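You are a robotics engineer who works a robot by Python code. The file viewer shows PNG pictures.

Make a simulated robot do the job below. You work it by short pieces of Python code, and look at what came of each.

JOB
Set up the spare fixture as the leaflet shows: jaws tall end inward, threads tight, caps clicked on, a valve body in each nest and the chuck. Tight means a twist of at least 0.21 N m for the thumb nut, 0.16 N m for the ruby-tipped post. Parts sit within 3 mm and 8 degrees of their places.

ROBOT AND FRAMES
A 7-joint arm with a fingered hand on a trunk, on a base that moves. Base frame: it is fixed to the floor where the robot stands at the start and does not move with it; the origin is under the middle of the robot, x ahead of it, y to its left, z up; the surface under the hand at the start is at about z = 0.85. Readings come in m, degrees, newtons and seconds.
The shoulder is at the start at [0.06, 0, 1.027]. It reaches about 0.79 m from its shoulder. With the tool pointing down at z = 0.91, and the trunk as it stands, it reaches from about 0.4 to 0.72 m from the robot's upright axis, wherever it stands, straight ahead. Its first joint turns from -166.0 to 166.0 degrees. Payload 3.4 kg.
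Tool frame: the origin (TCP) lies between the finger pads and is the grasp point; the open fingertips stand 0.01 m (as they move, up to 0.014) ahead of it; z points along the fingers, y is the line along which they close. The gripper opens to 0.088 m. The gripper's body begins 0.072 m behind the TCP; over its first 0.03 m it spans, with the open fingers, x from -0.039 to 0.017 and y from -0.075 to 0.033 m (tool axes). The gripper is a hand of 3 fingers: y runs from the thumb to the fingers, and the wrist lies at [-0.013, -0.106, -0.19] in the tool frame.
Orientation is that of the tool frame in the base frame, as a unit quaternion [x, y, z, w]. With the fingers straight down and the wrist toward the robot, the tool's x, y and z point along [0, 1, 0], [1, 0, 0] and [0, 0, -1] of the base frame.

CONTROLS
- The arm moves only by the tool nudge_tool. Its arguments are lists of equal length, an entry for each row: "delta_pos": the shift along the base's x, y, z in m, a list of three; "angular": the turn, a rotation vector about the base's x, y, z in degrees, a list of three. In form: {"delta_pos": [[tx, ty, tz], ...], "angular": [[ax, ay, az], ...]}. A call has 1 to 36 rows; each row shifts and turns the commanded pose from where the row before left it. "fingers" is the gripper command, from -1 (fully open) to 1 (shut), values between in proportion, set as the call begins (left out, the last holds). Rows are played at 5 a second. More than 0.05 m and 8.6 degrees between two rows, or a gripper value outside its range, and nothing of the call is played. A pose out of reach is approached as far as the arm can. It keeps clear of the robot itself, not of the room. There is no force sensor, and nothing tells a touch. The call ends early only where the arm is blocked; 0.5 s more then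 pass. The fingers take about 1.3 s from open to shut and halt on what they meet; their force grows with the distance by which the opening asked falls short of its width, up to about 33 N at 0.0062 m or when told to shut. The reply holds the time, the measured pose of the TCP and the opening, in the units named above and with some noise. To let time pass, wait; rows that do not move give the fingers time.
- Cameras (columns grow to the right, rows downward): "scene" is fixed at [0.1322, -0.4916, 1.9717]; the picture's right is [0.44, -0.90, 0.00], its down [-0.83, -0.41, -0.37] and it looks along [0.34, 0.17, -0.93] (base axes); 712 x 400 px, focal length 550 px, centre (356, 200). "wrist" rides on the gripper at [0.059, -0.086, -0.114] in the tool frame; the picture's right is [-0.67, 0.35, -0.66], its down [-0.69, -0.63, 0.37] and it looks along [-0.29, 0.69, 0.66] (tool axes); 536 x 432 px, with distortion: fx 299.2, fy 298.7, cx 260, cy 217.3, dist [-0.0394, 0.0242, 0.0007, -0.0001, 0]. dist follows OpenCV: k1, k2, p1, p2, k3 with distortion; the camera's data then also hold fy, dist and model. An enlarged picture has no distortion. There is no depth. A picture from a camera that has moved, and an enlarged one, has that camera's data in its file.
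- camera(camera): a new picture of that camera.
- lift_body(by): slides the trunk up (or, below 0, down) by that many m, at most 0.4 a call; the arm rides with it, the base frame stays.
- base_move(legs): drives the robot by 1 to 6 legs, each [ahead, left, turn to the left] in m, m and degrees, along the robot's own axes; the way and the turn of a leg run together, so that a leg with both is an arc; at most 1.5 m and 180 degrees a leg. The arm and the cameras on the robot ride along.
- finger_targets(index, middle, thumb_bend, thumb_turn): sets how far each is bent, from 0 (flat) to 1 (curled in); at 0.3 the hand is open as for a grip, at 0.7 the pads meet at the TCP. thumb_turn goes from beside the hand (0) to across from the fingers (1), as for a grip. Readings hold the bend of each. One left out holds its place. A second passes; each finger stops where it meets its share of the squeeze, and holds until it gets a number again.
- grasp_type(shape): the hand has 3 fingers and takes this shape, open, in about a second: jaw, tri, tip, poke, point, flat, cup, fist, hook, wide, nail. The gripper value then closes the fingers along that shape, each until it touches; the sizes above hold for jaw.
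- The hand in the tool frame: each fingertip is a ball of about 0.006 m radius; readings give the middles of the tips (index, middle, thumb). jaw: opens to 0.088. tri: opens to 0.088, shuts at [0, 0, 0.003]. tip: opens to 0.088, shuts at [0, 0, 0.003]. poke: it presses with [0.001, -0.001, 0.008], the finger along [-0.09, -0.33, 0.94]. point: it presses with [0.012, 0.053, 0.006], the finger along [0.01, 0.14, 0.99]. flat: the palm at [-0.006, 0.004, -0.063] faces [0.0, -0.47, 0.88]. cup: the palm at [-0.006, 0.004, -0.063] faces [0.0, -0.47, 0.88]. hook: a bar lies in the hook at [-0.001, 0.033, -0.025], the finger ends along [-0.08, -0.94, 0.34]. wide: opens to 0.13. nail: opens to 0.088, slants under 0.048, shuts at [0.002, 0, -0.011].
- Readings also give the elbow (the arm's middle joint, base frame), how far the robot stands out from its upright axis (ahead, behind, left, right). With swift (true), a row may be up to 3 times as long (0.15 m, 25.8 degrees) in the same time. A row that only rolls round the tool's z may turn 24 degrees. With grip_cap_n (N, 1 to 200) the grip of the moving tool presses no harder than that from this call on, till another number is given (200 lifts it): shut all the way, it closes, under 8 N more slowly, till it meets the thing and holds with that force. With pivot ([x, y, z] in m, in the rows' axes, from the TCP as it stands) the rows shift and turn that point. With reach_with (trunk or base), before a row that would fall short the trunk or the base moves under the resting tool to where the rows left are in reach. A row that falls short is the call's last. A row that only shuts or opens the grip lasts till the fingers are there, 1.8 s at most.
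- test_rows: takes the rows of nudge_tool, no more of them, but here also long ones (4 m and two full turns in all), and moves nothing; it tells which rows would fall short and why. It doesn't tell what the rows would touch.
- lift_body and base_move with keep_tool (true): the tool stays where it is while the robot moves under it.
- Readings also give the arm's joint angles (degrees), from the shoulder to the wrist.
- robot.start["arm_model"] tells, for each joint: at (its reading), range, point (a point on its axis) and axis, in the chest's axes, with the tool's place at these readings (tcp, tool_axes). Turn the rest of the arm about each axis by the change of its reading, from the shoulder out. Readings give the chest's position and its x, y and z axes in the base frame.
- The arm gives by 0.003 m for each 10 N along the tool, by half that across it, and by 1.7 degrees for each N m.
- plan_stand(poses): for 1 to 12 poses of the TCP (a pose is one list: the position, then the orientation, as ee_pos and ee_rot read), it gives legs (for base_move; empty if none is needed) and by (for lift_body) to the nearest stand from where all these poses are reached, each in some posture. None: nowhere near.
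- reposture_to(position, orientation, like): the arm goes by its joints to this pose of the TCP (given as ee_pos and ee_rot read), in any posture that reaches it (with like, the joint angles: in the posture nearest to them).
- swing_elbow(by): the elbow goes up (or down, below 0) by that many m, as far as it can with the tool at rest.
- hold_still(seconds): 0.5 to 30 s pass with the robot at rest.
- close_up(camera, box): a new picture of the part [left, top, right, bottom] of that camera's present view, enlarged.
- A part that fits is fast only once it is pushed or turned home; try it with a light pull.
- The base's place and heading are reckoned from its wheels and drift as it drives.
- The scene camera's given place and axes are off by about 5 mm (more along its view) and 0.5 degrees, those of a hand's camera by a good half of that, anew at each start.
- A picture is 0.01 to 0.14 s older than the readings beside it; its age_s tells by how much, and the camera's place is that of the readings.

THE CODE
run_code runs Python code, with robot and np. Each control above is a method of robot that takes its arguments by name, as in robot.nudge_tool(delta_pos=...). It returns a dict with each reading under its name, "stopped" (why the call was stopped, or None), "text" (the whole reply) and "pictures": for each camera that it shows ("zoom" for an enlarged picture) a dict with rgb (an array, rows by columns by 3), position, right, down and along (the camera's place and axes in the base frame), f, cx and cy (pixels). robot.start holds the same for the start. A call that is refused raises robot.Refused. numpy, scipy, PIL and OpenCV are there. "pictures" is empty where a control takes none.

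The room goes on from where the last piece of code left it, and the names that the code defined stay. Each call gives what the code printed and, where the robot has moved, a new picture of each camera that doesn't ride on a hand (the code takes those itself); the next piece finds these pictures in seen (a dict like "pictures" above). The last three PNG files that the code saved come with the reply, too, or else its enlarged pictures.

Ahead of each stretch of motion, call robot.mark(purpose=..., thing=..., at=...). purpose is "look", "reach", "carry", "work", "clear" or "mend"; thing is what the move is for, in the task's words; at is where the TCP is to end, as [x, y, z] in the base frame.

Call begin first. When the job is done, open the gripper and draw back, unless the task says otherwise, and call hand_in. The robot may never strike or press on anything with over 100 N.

Request:
begin()

```text
The code runs in /workdir/runs/start0.
time_s: 0.0
ee_pos: [0.4377, -0.0813, 1.1093]
ee_rot: [0.707, 0.707, 0.0, 0.0]
opening: 0.0875
shape: jaw
bend: [0.3, 0.3, 0.3, 0.97]
fingertips: [[0.005, 0.0488, 0.0017], [-0.009, 0.0496, 0.003], [-0.0004, -0.0504, 0.001]]
joint angles: [9.3, -12.9, -8.3, 107.0, 11.5, 50.8, -22.5]
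elbow: [0.035, -0.0044, 1.2883]
trunk travel left (down, up): [-0.5, 0.09]
robot x, y, heading: [-0.0023, 0.0014, 0.2]
stands out: [0.501, 0.245, 0.239, 0.236]
chest position: [-0.001, 0.0004, 1.0269]
chest axes: [[1.0, 0.0, 0.0006], [0.0, 1.0, -0.0004], [-0.0006, 0.0004, 1.0]]
at 0 s; pictures: scene
```

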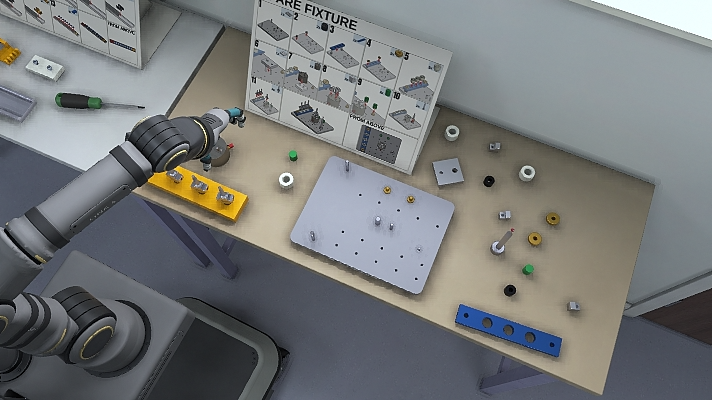

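```python
from PIL import Image
import json
print({k:(v if k not in('pictures','text') else None) for k,v in robot.start.items()})
def zoom(cam, box, name):
    r = robot.close_up(camera=cam, box=box)
    p = r['pictures']['zoom']
    Image.fromarray(p['rgb']).save(name)
    print(name, p['rgb'].shape, {k:v for k,v in p.items() if k!='rgb'})
    return p
z1=zoom('scene',[240,0,460,180],'l1.png')
z2=zoom('scene',[280,140,470,300],'l2.png')
z3=zoom('scene',[420,110,620,370],'l3.png')
```

```text
{'stopped': None, 'text': None, 'time_s': 0.0, 'ee_pos': [0.4377, -0.0813, 1.1093], 'ee_rot': [0.707, 0.707, 0.0, 0.0], 'opening': 0.0875, 'shape': 'jaw', 'bend': [0.3, 0.3, 0.3, 0.97], 'fingertips': [[0.005, 0.0488, 0.0017], [-0.009, 0.0496, 0.003], [-0.0004, -0.0504, 0.001]], 'joint angles': [9.3, -12.9, -8.3, 107.0, 11.5, 50.8, -22.5], 'elbow': [0.035, -0.0044, 1.2883], 'trunk travel left (down, up)': [-0.5, 0.09], 'robot x, y, heading': [-0.0023, 0.0014, 0.2], 'stands out': [0.501, 0.245, 0.239, 0.236], 'chest position': [-0.001, 0.0004, 1.0269], 'chest axes': [[1.0, 0.0, 0.0006], [0.0, 1.0, -0.0004], [-0.0006, 0.0004, 1.0]], 'pictures': None, 'arm_model': {'at': [9.31, -12.92, -8.31, 106.99, 11.47, 50.84, -22.45], 'range': [[-164.0, 164.0], [-84.0, 118.0], [-147.0, 147.0], [2.0, 147.0], [-164.0, 164.0], [-115.0, 115.0], [-172.0, 172.0]], 'point': [[0.0605, -0.0004, -0.1532], [0.0606, -0.0004, 0.0003], [0.0434, 0.0024, 0.0765], [0.0351, -0.0014, 0.2617], [0.1318, -0.0326, 0.2885], [0.333, -0.0952, 0.2729], [0.3751, -0.0952, 0.217]], 'axis': [[-0.0006, 0.0004, -1.0], [0.1618, 0.9868, 0.0003], [-0.2201, 0.0358, 0.9748], [0.2991, 0.9537, 0.0326], [0.9523, -0.2962, -0.0738], [0.3053, 0.924, 0.2301], [0.6013, 0.0003, -0.799]], 'slides': [False, False, False, False, False, False, False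], 'tcp': [0.4388, -0.0824, 0.083], 'tool_axes': [[0.0001, 1.0, 0.0005], [1.0, -0.0001, -0.0006], [-0.0006, 0.0005, -1.0]]}}
l1.png (400, 712, 3) {'position': array([ 0.1322, -0.4916,  1.9717]), 'right': array([ 0.4425, -0.8968,  0.    ]), 'down': array([-0.8315, -0.4102, -0.3746]), 'along': array([ 0.3359,  0.1657, -0.9272]), 'f': 1221.1, 'cx': 369.3, 'cy': 444.4, 'age_s': 0.075}
l2.png (400, 712, 3) {'position': array([ 0.1322, -0.4916,  1.9717]), 'right': array([ 0.4425, -0.8968,  0.    ]), 'down': array([-0.8315, -0.4102, -0.3746]), 'along': array([ 0.3359,  0.1657, -0.9272]), 'f': 1373.7, 'cx': 308.5, 'cy': 150.0, 'age_s': 0.075}
l3.png (400, 712, 3) {'position': array([ 0.1322, -0.4916,  1.9717]), 'right': array([ 0.4425, -0.8968,  0.    ]), 'down': array([-0.8315, -0.4102, -0.3746]), 'along': array([ 0.3359,  0.1657, -0.9272]), 'f': 845.4, 'cx': 164.3, 'cy': 138.5, 'age_s': 0.075}
at 0 s; pictures: l1.png, l2.png, l3.png
```

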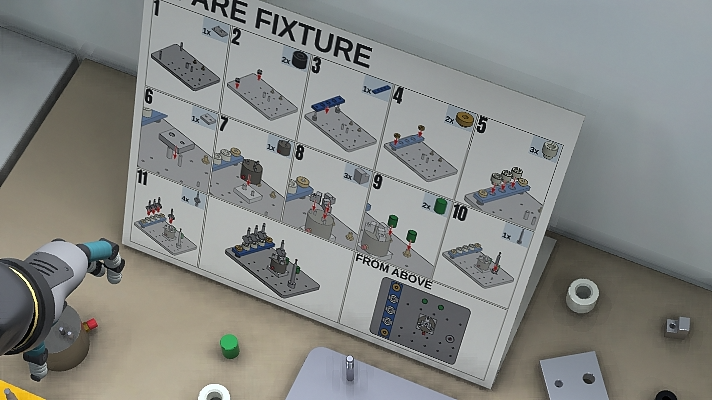

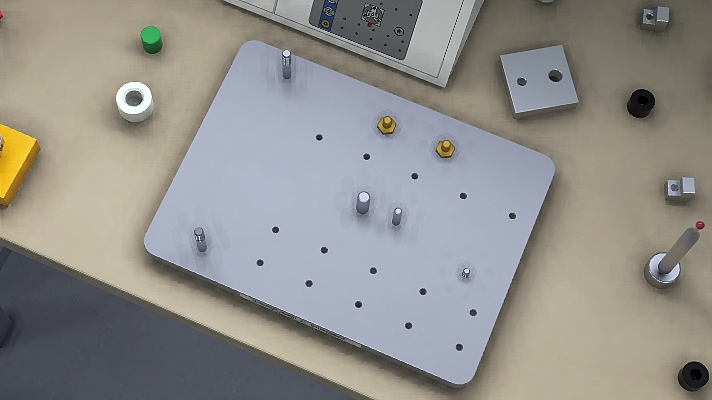

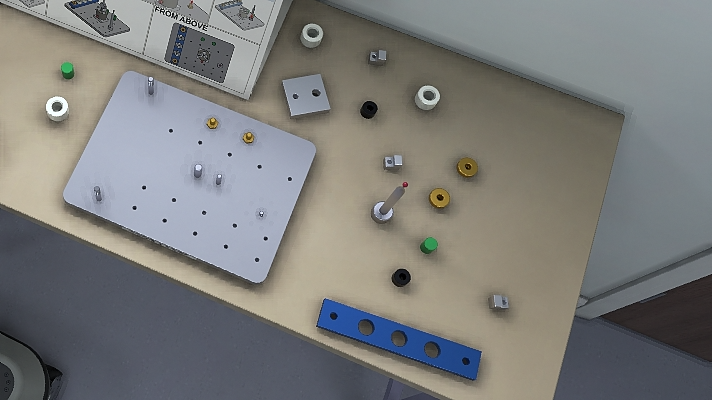

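```python
z=zoom('scene',[248,0,366,66],'l1.png')
z=zoom('scene',[335,28,453,94],'l2.png')
z=zoom('scene',[245,38,363,104],'l3.png')
```

```text
l1.png (400, 712, 3) {'position': array([ 0.1322, -0.4916,  1.9717]), 'right': array([ 0.4425, -0.8968,  0.    ]), 'down': array([-0.8315, -0.4102, -0.3746]), 'along': array([ 0.3359,  0.1657, -0.9272]), 'f': 3315.6, 'cx': 651.7, 'cy': 1206.8, 'age_s': 0.075}
l2.png (400, 712, 3) {'position': array([ 0.1322, -0.4916,  1.9717]), 'right': array([ 0.4425, -0.8968,  0.    ]), 'down': array([-0.8315, -0.4102, -0.3746]), 'along': array([ 0.3359,  0.1657, -0.9272]), 'f': 3315.6, 'cx': 126.7, 'cy': 1038.7, 'age_s': 0.075}
l3.png (400, 712, 3) {'position': array([ 0.1322, -0.4916,  1.9717]), 'right': array([ 0.4425, -0.8968,  0.    ]), 'down': array([-0.8315, -0.4102, -0.3746]), 'along': array([ 0.3359,  0.1657, -0.9272]), 'f': 3315.6, 'cx': 669.8, 'cy': 978.4, 'age_s': 0.075}
at 0 s; pictures: l1.png, l2.png, l3.png
```

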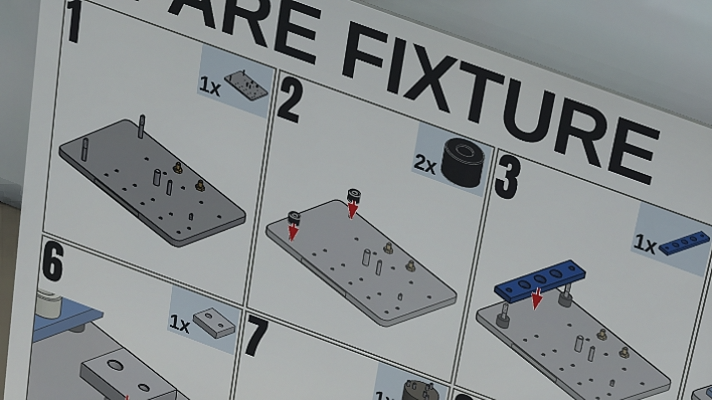

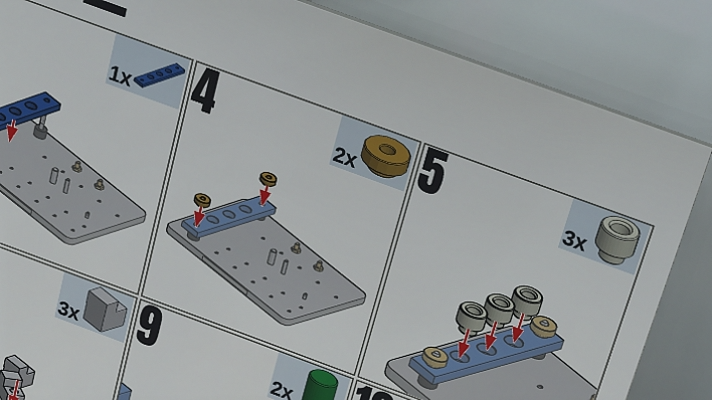

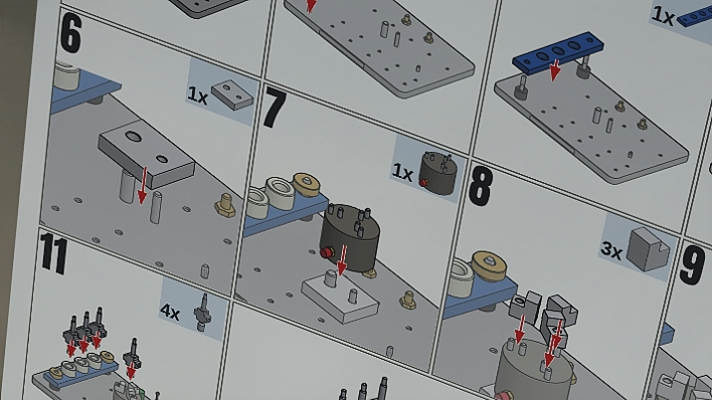

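```python
z=zoom('scene',[325,68,443,134],'l1.png')
z=zoom('scene',[240,76,358,142],'l2.png')
z=zoom('scene',[320,108,438,174],'l3.png')
```

```text
l1.png (400, 712, 3) {'position': array([ 0.1322, -0.4916,  1.9717]), 'right': array([ 0.4425, -0.8968,  0.    ]), 'down': array([-0.8315, -0.4102, -0.3746]), 'along': array([ 0.3359,  0.1657, -0.9272]), 'f': 3315.6, 'cx': 187.1, 'cy': 797.4, 'age_s': 0.075}
l2.png (400, 712, 3) {'position': array([ 0.1322, -0.4916,  1.9717]), 'right': array([ 0.4425, -0.8968,  0.    ]), 'down': array([-0.8315, -0.4102, -0.3746]), 'along': array([ 0.3359,  0.1657, -0.9272]), 'f': 3315.6, 'cx': 699.9, 'cy': 749.1, 'age_s': 0.075}
l3.png (400, 712, 3) {'position': array([ 0.1322, -0.4916,  1.9717]), 'right': array([ 0.4425, -0.8968,  0.    ]), 'down': array([-0.8315, -0.4102, -0.3746]), 'along': array([ 0.3359,  0.1657, -0.9272]), 'f': 3315.6, 'cx': 217.2, 'cy': 556.0, 'age_s': 0.075}
at 0 s; pictures: l1.png, l2.png, l3.png
```

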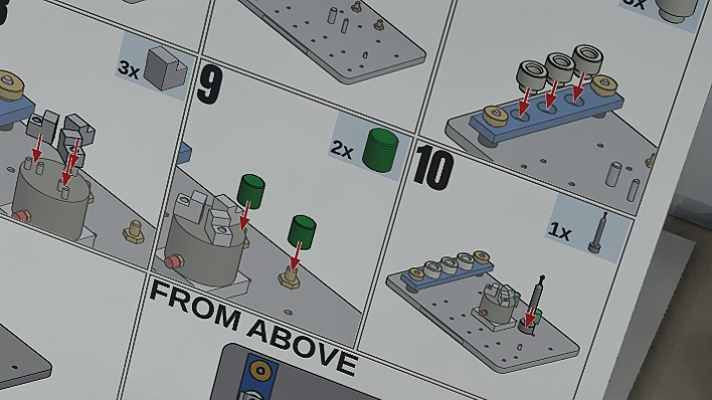

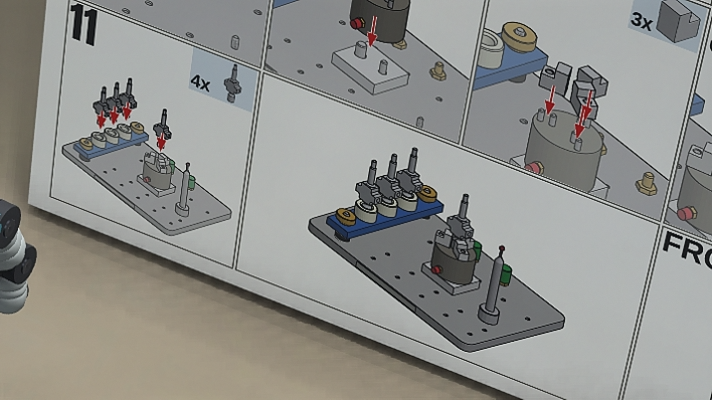

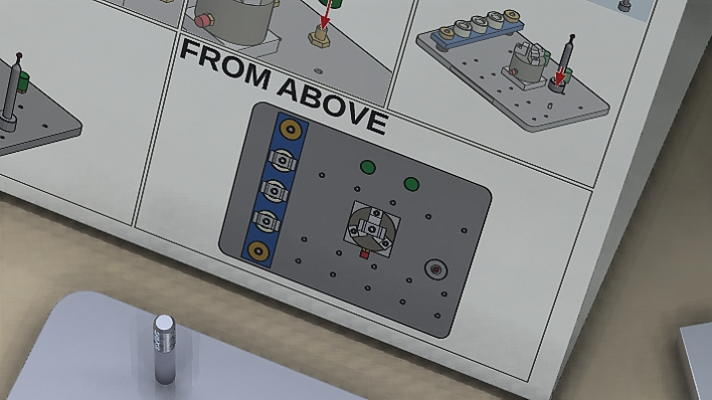

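```python
def zoom(cam, box, name=None, up=1):
    r = robot.close_up(camera=cam, box=box)
    p = r['pictures']['zoom']
    if name:
        im=Image.fromarray(p['rgb'])
        if up!=1: im=im.resize((int(im.width*up),int(im.height*up)),Image.LANCZOS)
        im.save(name)
    return p
z=zoom('scene',[350,124,410,166],'l1.png',2)
z=zoom('scene',[280,62,365,108],'l2.png',2)
z=zoom('scene',[285,98,345,138],'l3.png',2)
```

```text
at 0 s; pictures: l1.png, l2.png, l3.png
```

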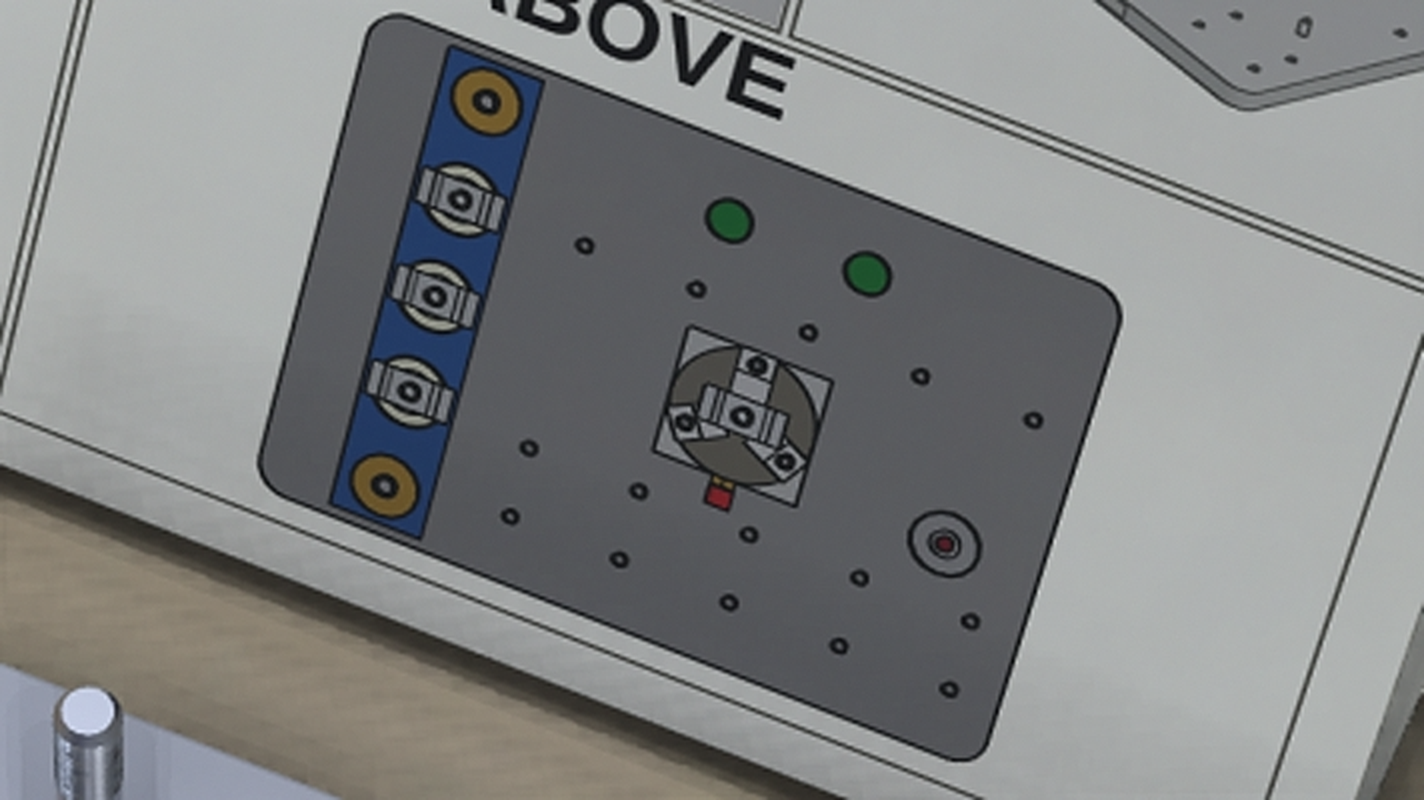

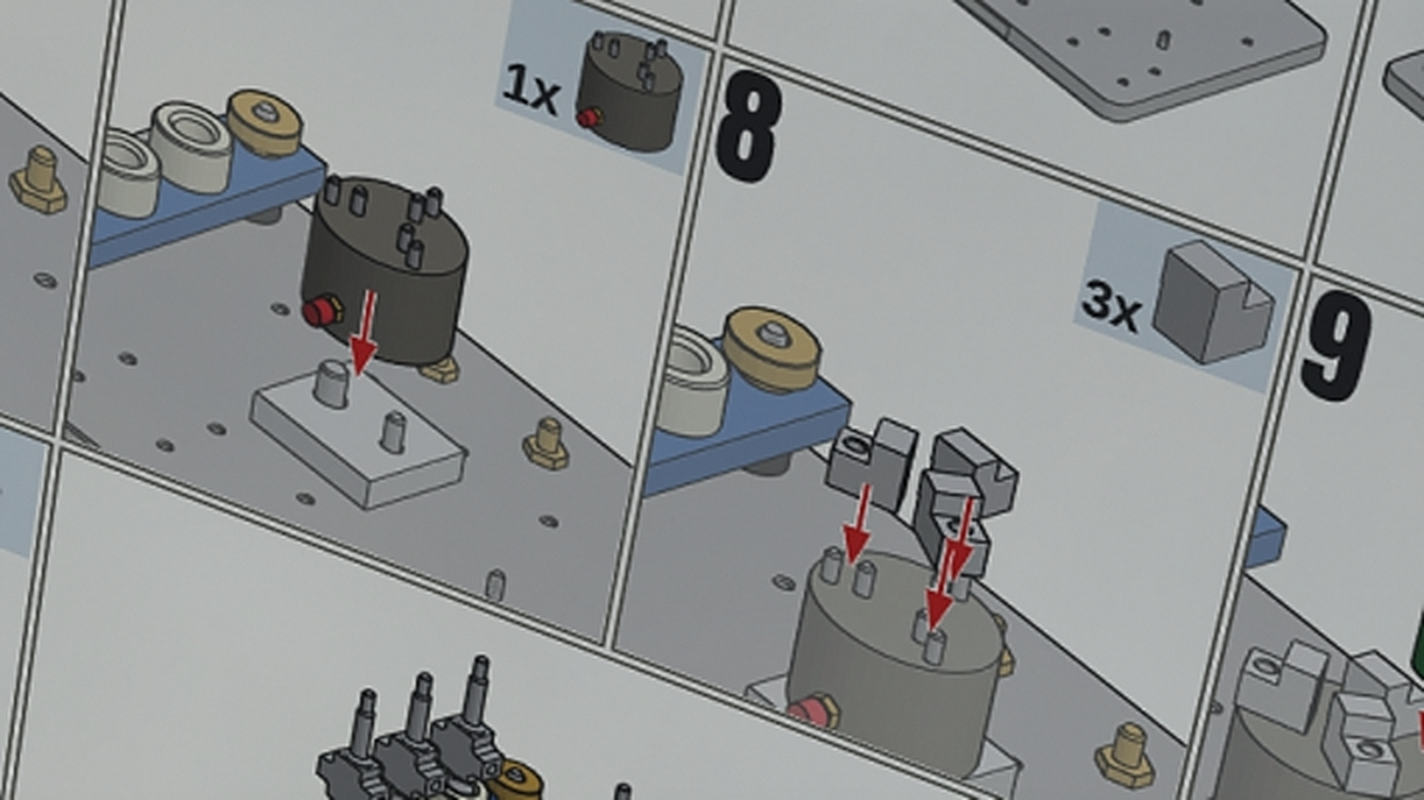

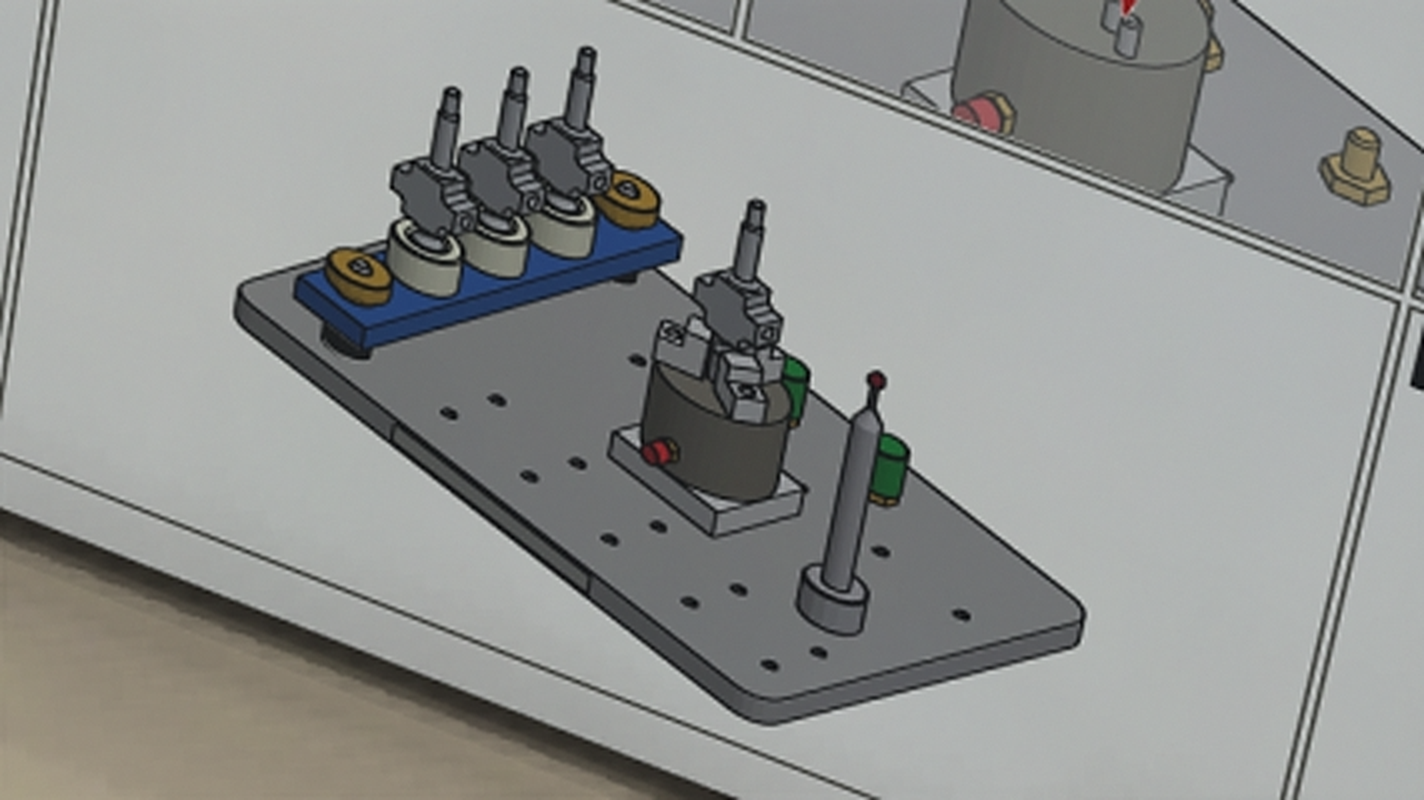

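```python
z=zoom('scene',[140,158,258,224],'l1.png',2)
z=zoom('scene',[190,126,308,192],'l2.png',2)
z=zoom('scene',[340,172,458,238],'l3.png',2)
```

```text
at 0 s; pictures: l1.png, l2.png, l3.png
```

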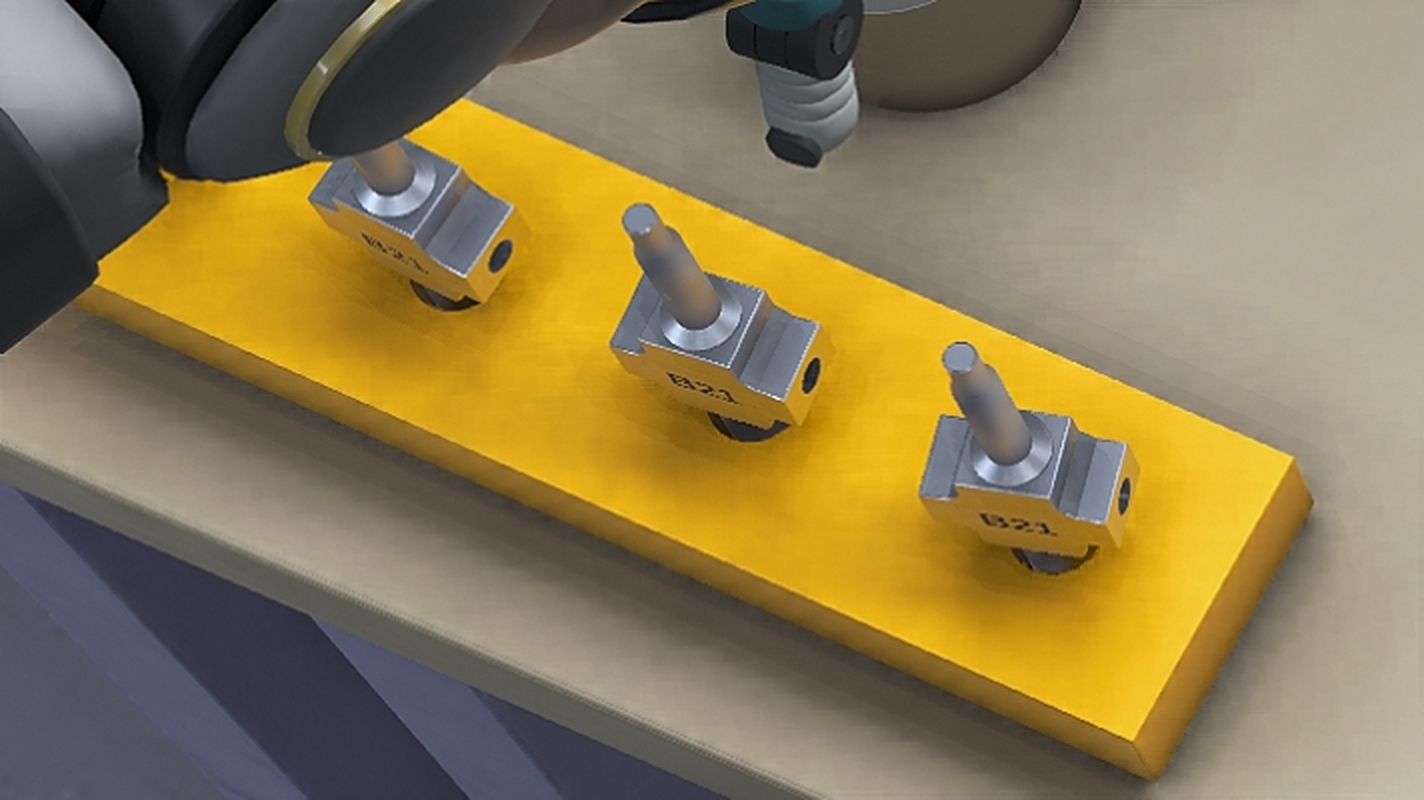

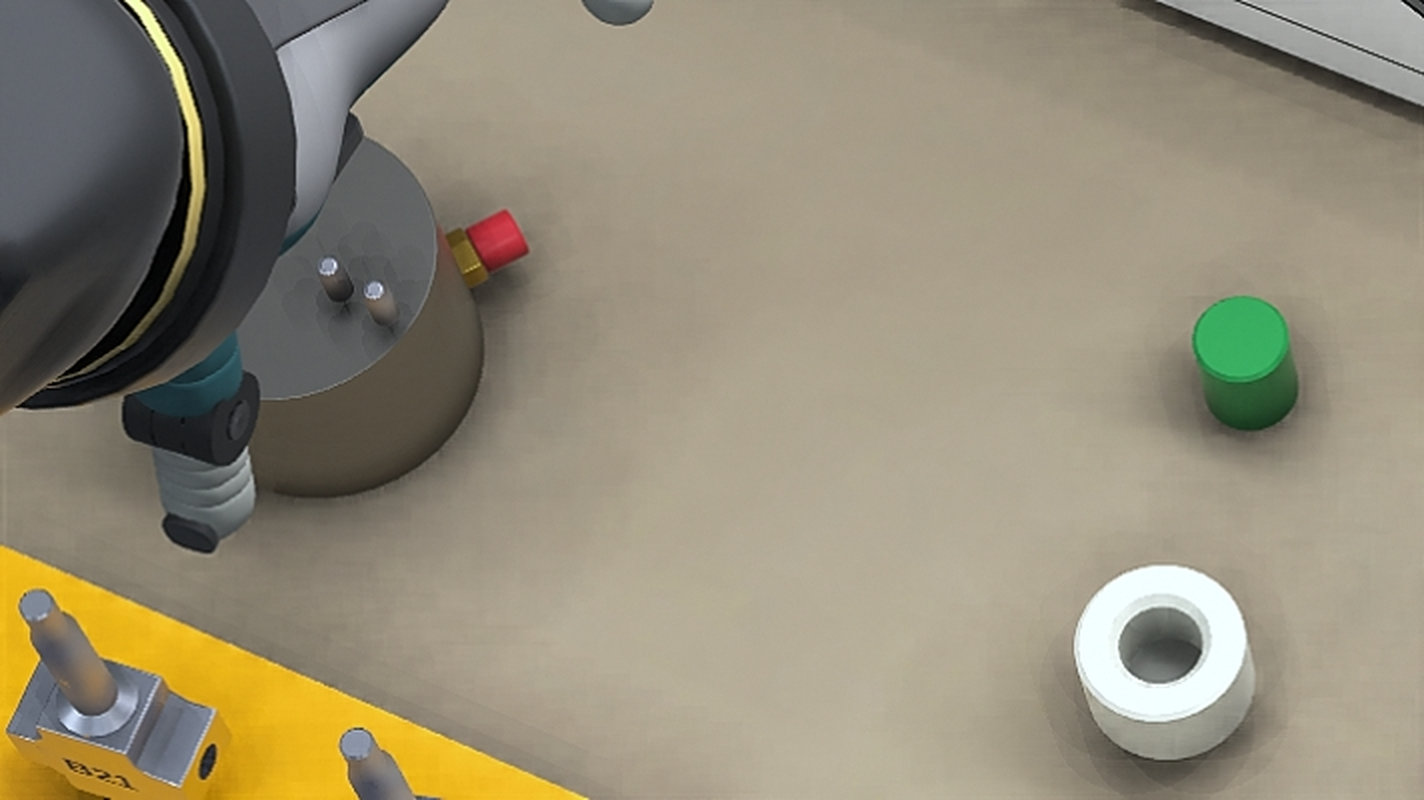

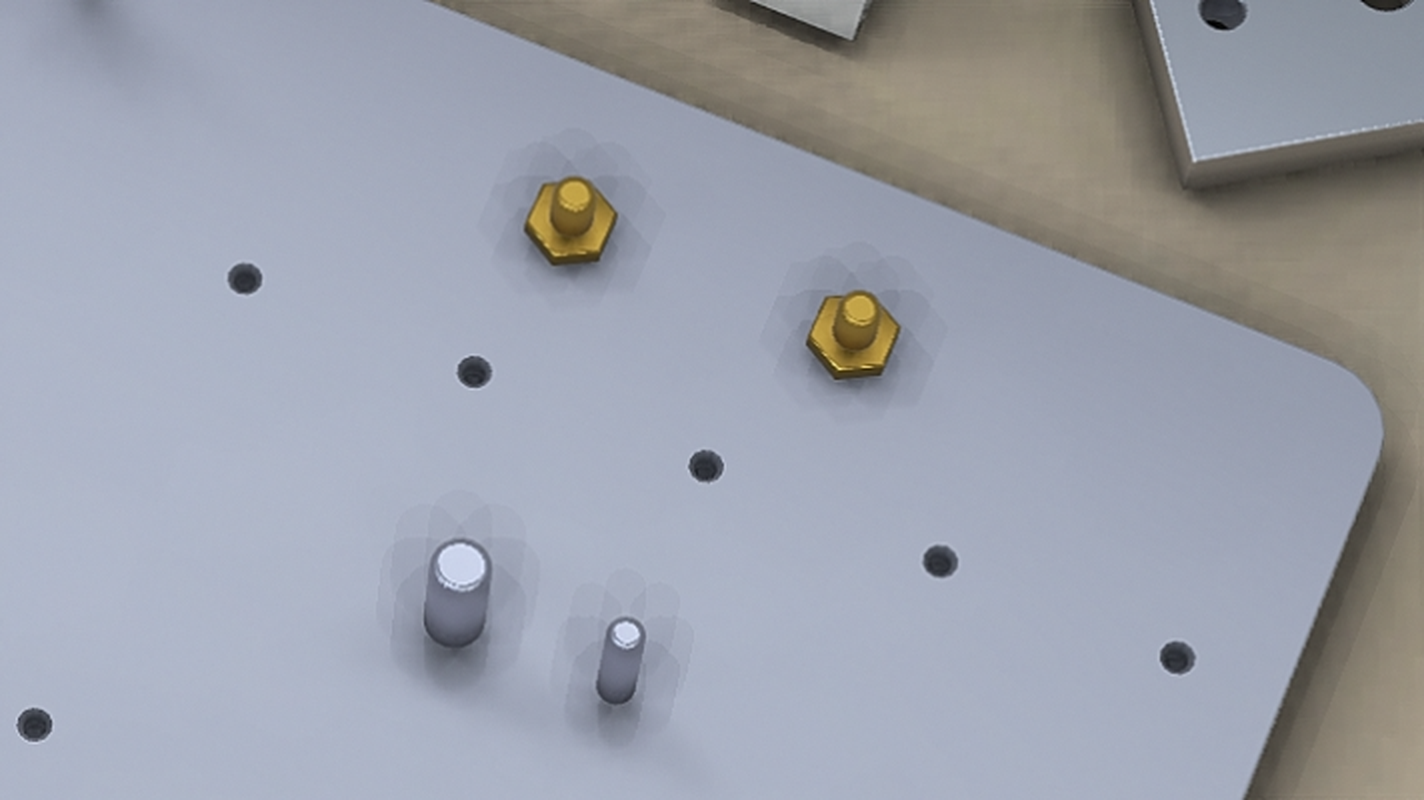

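```python
z=zoom('scene',[425,122,543,190],'l1.png',2)
z=zoom('scene',[465,200,583,266],'l2.png',2)
z=zoom('scene',[450,280,590,360],'l3.png',2)
```

```text
at 0 s; pictures: l1.png, l2.png, l3.png
```

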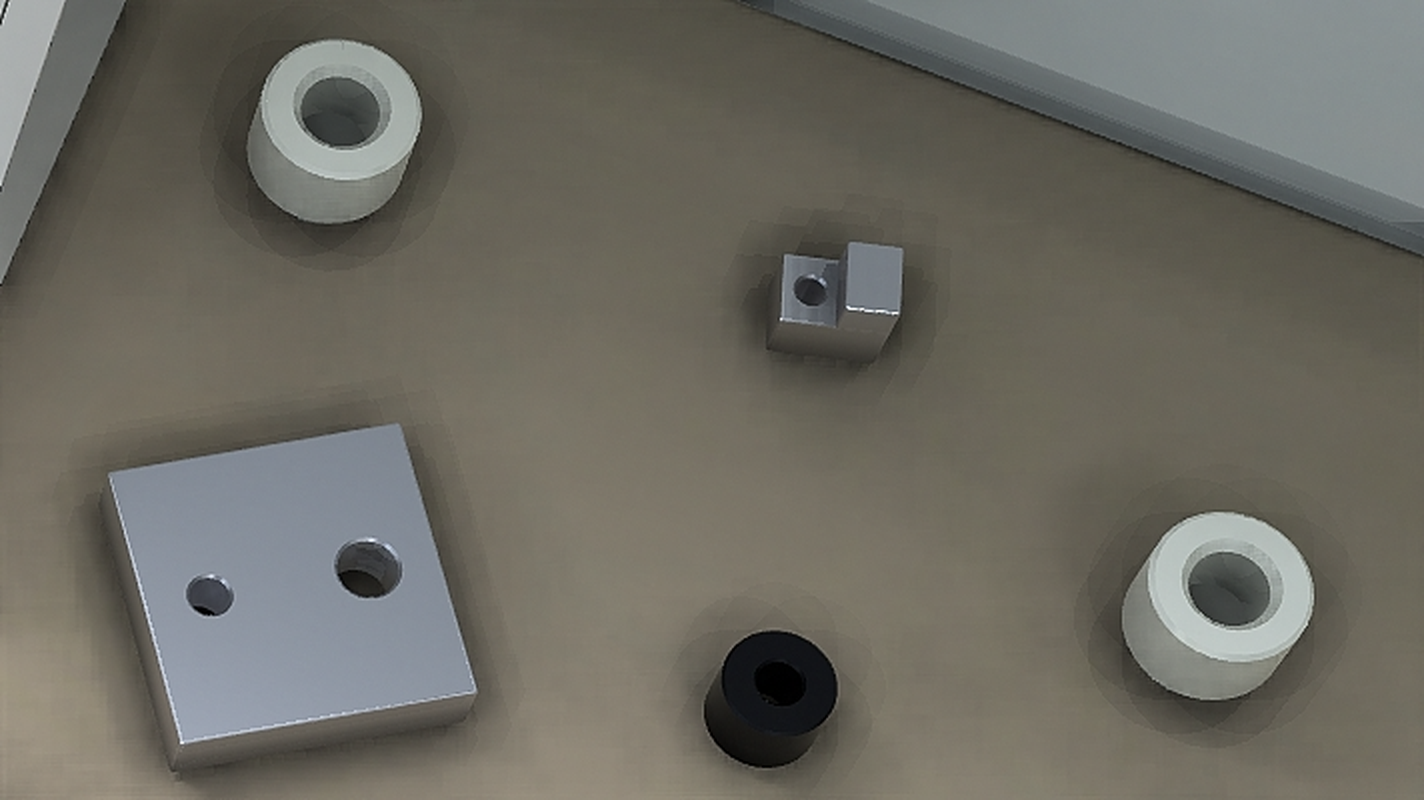

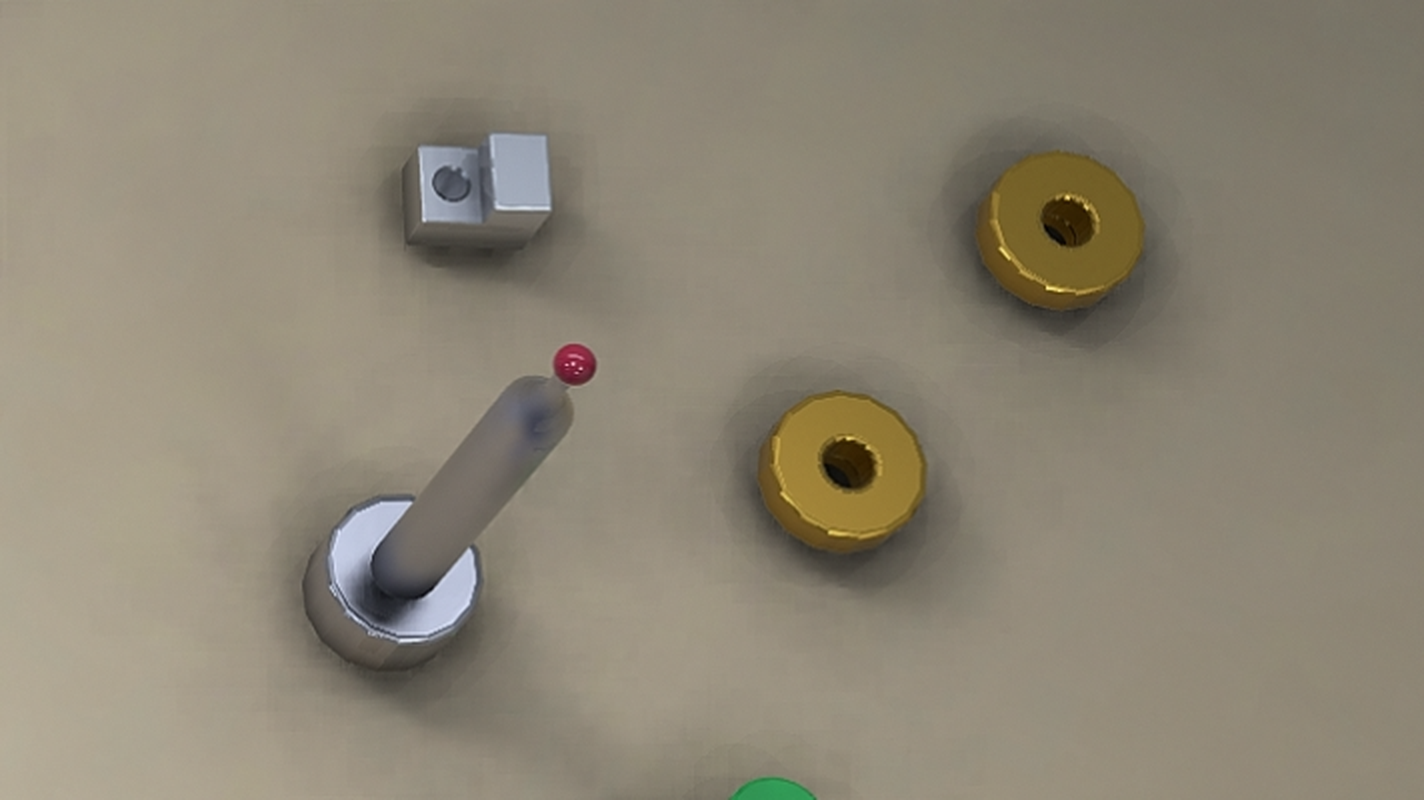

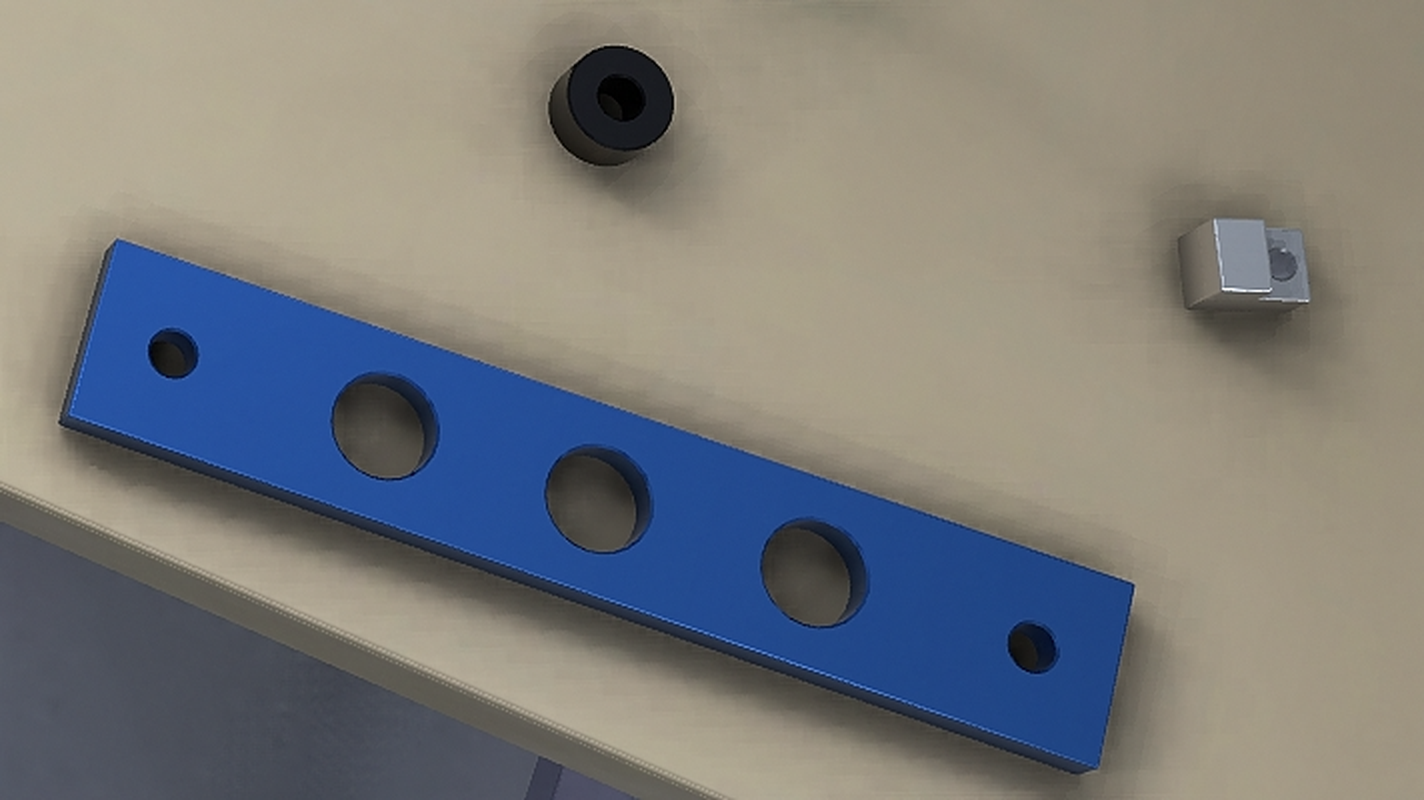

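```python
import cv2, time
from scipy.spatial.transform import Rotation as Rot
from scipy.optimize import least_squares
np.set_printoptions(precision=4,suppress=True,linewidth=160)
def ray(p,u,v):
    d=np.array(p['along'])+np.array(p['right'])*(u-p['cx'])/p['f']+np.array(p['down'])*(v-p['cy'])/p.get('fy',p['f'])
    return d/np.linalg.norm(d)
def onz(p,u,v,z):
    d=ray(p,u,v); o=np.array(p['position']); return o+d*(z-o[2])/d[2]
def proj(p,X):
    X=np.asarray(X,float)-np.array(p['position'])
    a=X@np.array(p['along'])
    return np.stack([p['cx']+p['f']*(X@np.array(p['right']))/a, p['cy']+p.get('fy',p['f'])*(X@np.array(p['down']))/a],-1)
S0=robot.start['pictures']['scene']
for n,(u,v,z) in dict(stud_far=(346,169,.862),stud_near=(313,239,.862),pinbig=(378,222,.862),pinsm=(390,228,.862),poststud=(419,250,.862),nip1=(387,190,.862),nip2=(410,199,.862),
   sp1=(489,181,.86),sp2=(510,290,.86),rail=(508,330,.86),nut1=(535,239,.86),nut2=(553,218,.86),nest1=(286,180,.87),nest2=(452,132,.87),nest3=(527,173,.87),riser=(448,171,.86),chuck=(216,153,.85),
   jaw1=(494,147,.86),jaw2=(504,215,.86),jaw3=(573,306,.86),cap1=(293,156,.86),cap2=(528,270,.86),post=(497,248,.86),v2=(177,182,.86),v3=(202,193,.86),v4=(227,204,.86),
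   tFL=(150,180,.85),tFR=(604,393,.85),tBR=(655,184,.85),tBL=(228,28,.85),leafL=(243,110,.85),leafR=(412,173,.85)).items():
    print(n,onz(S0,u,v,z))
r=robot.camera(camera='wrist'); W=r['pictures']['wrist']; print({k:v for k,v in W.items() if k!='rgb'})
Image.fromarray(W['rgb']).resize((1072,864),Image.LANCZOS).save('w.png')
print(r['text'])
```

```text
stud_far [ 0.5912 -0.2403  0.862 ]
stud_near [ 0.4141 -0.251   0.862 ]
pinbig [ 0.5095 -0.3581  0.862 ]
pinsm [ 0.5085 -0.3869  0.862 ]
poststud [ 0.4912 -0.4621  0.862 ]
nip1 [ 0.5855 -0.3438  0.862 ]
nip2 [ 0.5884 -0.3978  0.862 ]
sp1 [ 0.7058 -0.5368  0.86  ]
sp2 [ 0.4963 -0.6635  0.86  ]
rail [ 0.4185 -0.6879  0.86  ]
nut1 [ 0.6229 -0.6729  0.86  ]
nut2 [ 0.6852 -0.6919  0.86  ]
nest1 [ 0.5058 -0.136   0.87  ]
nest2 [ 0.7777 -0.4168  0.87  ]
nest3 [ 0.7559 -0.6046  0.87  ]
riser [ 0.6882 -0.446   0.86  ]
chuck [0.501  0.0463 0.85  ]
jaw1 [ 0.79   -0.5165  0.86  ]
jaw2 [ 0.645  -0.5948  0.86  ]
jaw3 [ 0.5218 -0.7892  0.86  ]
cap1 [ 0.568  -0.1182  0.86  ]
cap2 [ 0.5524 -0.6823  0.86  ]
post [ 0.5686 -0.6077  0.86  ]
v2 [0.3983 0.081  0.86  ]
v3 [0.4003 0.0173 0.86  ]
v4 [ 0.4023 -0.0454  0.86  ]
tFL [0.3781 0.143  0.85  ]
tFR [ 0.3902 -0.8975  0.85  ]
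tBR [ 0.8678 -0.8715  0.85  ]
tBL [0.8151 0.205  0.85  ]
leafL [0.6259 0.049  0.85  ]
leafR [ 0.6529 -0.375   0.85  ]
{'position': array([ 0.3524, -0.0226,  1.2234]), 'right': array([ 0.3494, -0.6697,  0.6553]), 'down': array([-0.6291, -0.686 , -0.3656]), 'along': array([ 0.6943, -0.2846, -0.661 ]), 'f': 299.2, 'cx': 260.0, 'cy': 217.3, 'fy': 298.7, 'dist': array([-0.0394,  0.0242,  0.0007, -0.0001,  0.    ]), 'model': 'radial', 'age_s': 0.041}
taken
at 0 s; pictures: w.png
```

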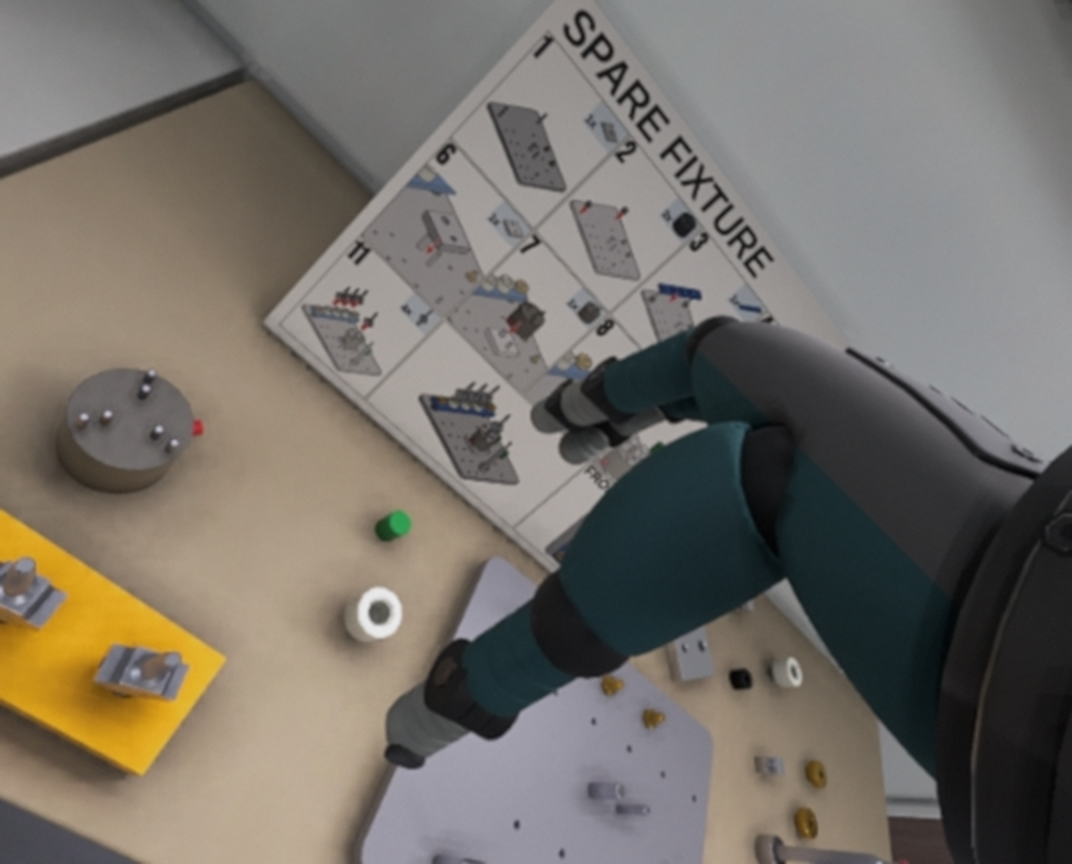

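```python
print(r.keys())
for i in range(6):
    r=robot.camera(camera='wrist'); W=r['pictures']['wrist']; print(W['position'],W['right'],W['along'],r.get('ee_pos'),r.get('time_s'))
print([repr(x) for x in W['position']])
print([m for m in dir(robot) if not m.startswith('_')])
for (u,v,z) in [(278,365,0.2),(278,365,0.3),(195,315,0.8),(195,315,0.7),(80,252,0.8),(190,298,0.25),(232,275,0.0),(485,390,0.0)]:
    print(u,v,onz(S0,u,v,z))
zoom('scene',[0,200,356,400],'l1.png',2)
def Rz(deg): return Rot.from_euler('z',deg,degrees=True)
R0=Rot.from_quat([0.70710678,0.70710678,0,0])
def pose(p,yaw): return list(map(float,p))+list(map(float,(Rz(yaw)*R0).as_quat()))
print(robot.plan_stand(poses=[pose([0.706,-0.537,0.865],0),pose([0.496,-0.664,0.865],0),pose([0.591,-0.24,0.88],0),pose([0.414,-0.251,0.88],0)]))
print(robot.plan_stand(poses=[pose([0.79,-0.517,0.865],0),pose([0.756,-0.605,0.865],0),pose([0.778,-0.417,0.88],0),pose([0.414,-0.251,0.88],0),pose([0.4,0.14,0.92],0),pose([0.52,-0.79,0.865],0)]))
```

```text
dict_keys(['stopped', 'text', 'taken', 'pictures'])
[ 0.3524 -0.0226  1.2234] [ 0.3494 -0.6697  0.6553] [ 0.6943 -0.2846 -0.661 ] None None
[ 0.3524 -0.0226  1.2234] [ 0.3494 -0.6697  0.6553] [ 0.6943 -0.2846 -0.661 ] None None
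[ 0.3524 -0.0226  1.2234] [ 0.3494 -0.6697  0.6553] [ 0.6943 -0.2846 -0.661 ] None None
[ 0.3524 -0.0226  1.2234] [ 0.3494 -0.6697  0.6553] [ 0.6943 -0.2846 -0.661 ] None None
[ 0.3524 -0.0226  1.2234] [ 0.3494 -0.6697  0.6553] [ 0.6943 -0.2846 -0.661 ] None None
[ 0.3524 -0.0226  1.2234] [ 0.3494 -0.6697  0.6553] [ 0.6943 -0.2846 -0.661 ] None None
['np.float64(0.3524)', 'np.float64(-0.0226)', 'np.float64(1.2234)']
['Refused', 'start']
278 365 [ 0.1721 -0.2022  0.2   ]
278 365 [ 0.1698 -0.2185  0.3   ]
195 315 [ 0.1698 -0.0924  0.8   ]
195 315 [ 0.173  -0.0583  0.7   ]
80 252 [0.1747 0.2111 0.8   ]
190 298 [0.2256 0.1379 0.25  ]
232 275 [0.3792 0.1374 0.    ]
485 390 [ 0.4163 -0.8399  0.    ]
{'stopped': None, 'text': 'legs: [[0.225, -0.3, 0.0]]\nby: -0.2', 'legs': [[0.225, -0.3, 0.0]], 'by': -0.2, 'pictures': {}}
{'stopped': None, 'text': 'legs: [[0.3, -0.3, 0.0], [0.0, 0.0, -15.0]]\nby: -0.2', 'legs': [[0.3, -0.3, 0.0], [0.0, 0.0, -15.0]], 'by': -0.2, 'pictures': {}}
at 0 s; pictures: scene, l1.png
```

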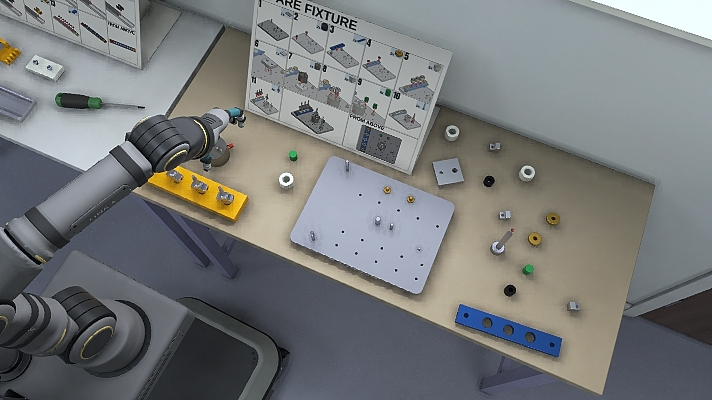

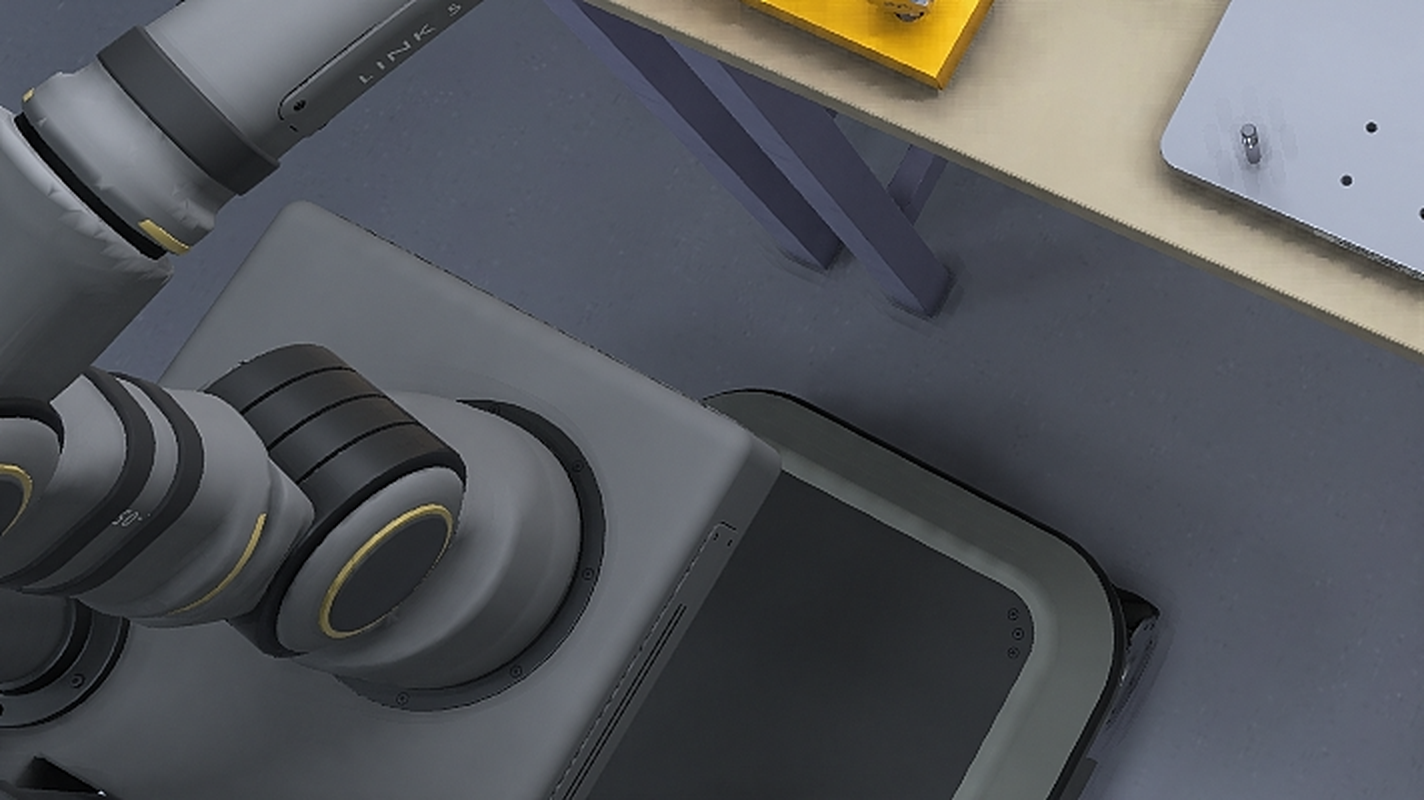

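```python
for b,n in [([20,170,120,250],'l1.png'),([170,240,270,330],'l2.png'),([270,320,420,432],'l3.png')]:
    t=time.time()
    z=zoom('wrist',b,n,2); print(z['rgb'].shape,{k:v for k,v in z.items() if k!='rgb'},time.time()-t)
z2=zoom('wrist',b); print(np.abs(z2['rgb'].astype(float)-z['rgb']).mean())
za=zoom('scene',[340,172,458,238]);zb=zoom('scene',[340,172,458,238]); print(np.abs(za['rgb'].astype(float)-zb['rgb']).mean())
```

```text
(434, 536, 3) {'position': array([ 0.3524, -0.0226,  1.2234]), 'right': array([ 0.3494, -0.6697,  0.6553]), 'down': array([-0.6291, -0.686 , -0.3656]), 'along': array([ 0.6943, -0.2846, -0.661 ]), 'f': 1560.6, 'cx': 1271.6, 'cy': 256.5, 'age_s': 0.041} 1.6536681652069092
(434, 536, 3) {'position': array([ 0.3524, -0.0226,  1.2234]), 'right': array([ 0.3494, -0.6697,  0.6553]), 'down': array([-0.6291, -0.686 , -0.3656]), 'along': array([ 0.6943, -0.2846, -0.661 ]), 'f': 1427.8, 'cx': 460.2, 'cy': -108.7, 'age_s': 0.041} 1.7050483226776123
(434, 536, 3) {'position': array([ 0.3524, -0.0226,  1.2234]), 'right': array([ 0.3494, -0.6697,  0.6553]), 'down': array([-0.6291, -0.686 , -0.3656]), 'along': array([ 0.6943, -0.2846, -0.661 ]), 'f': 1052.5, 'cx': -35.5, 'cy': -348.5, 'age_s': 0.041} 1.5616984367370605
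1.6500590366141643
0.7995493913857677
at 0 s; pictures: l1.png, l2.png, l3.png
```

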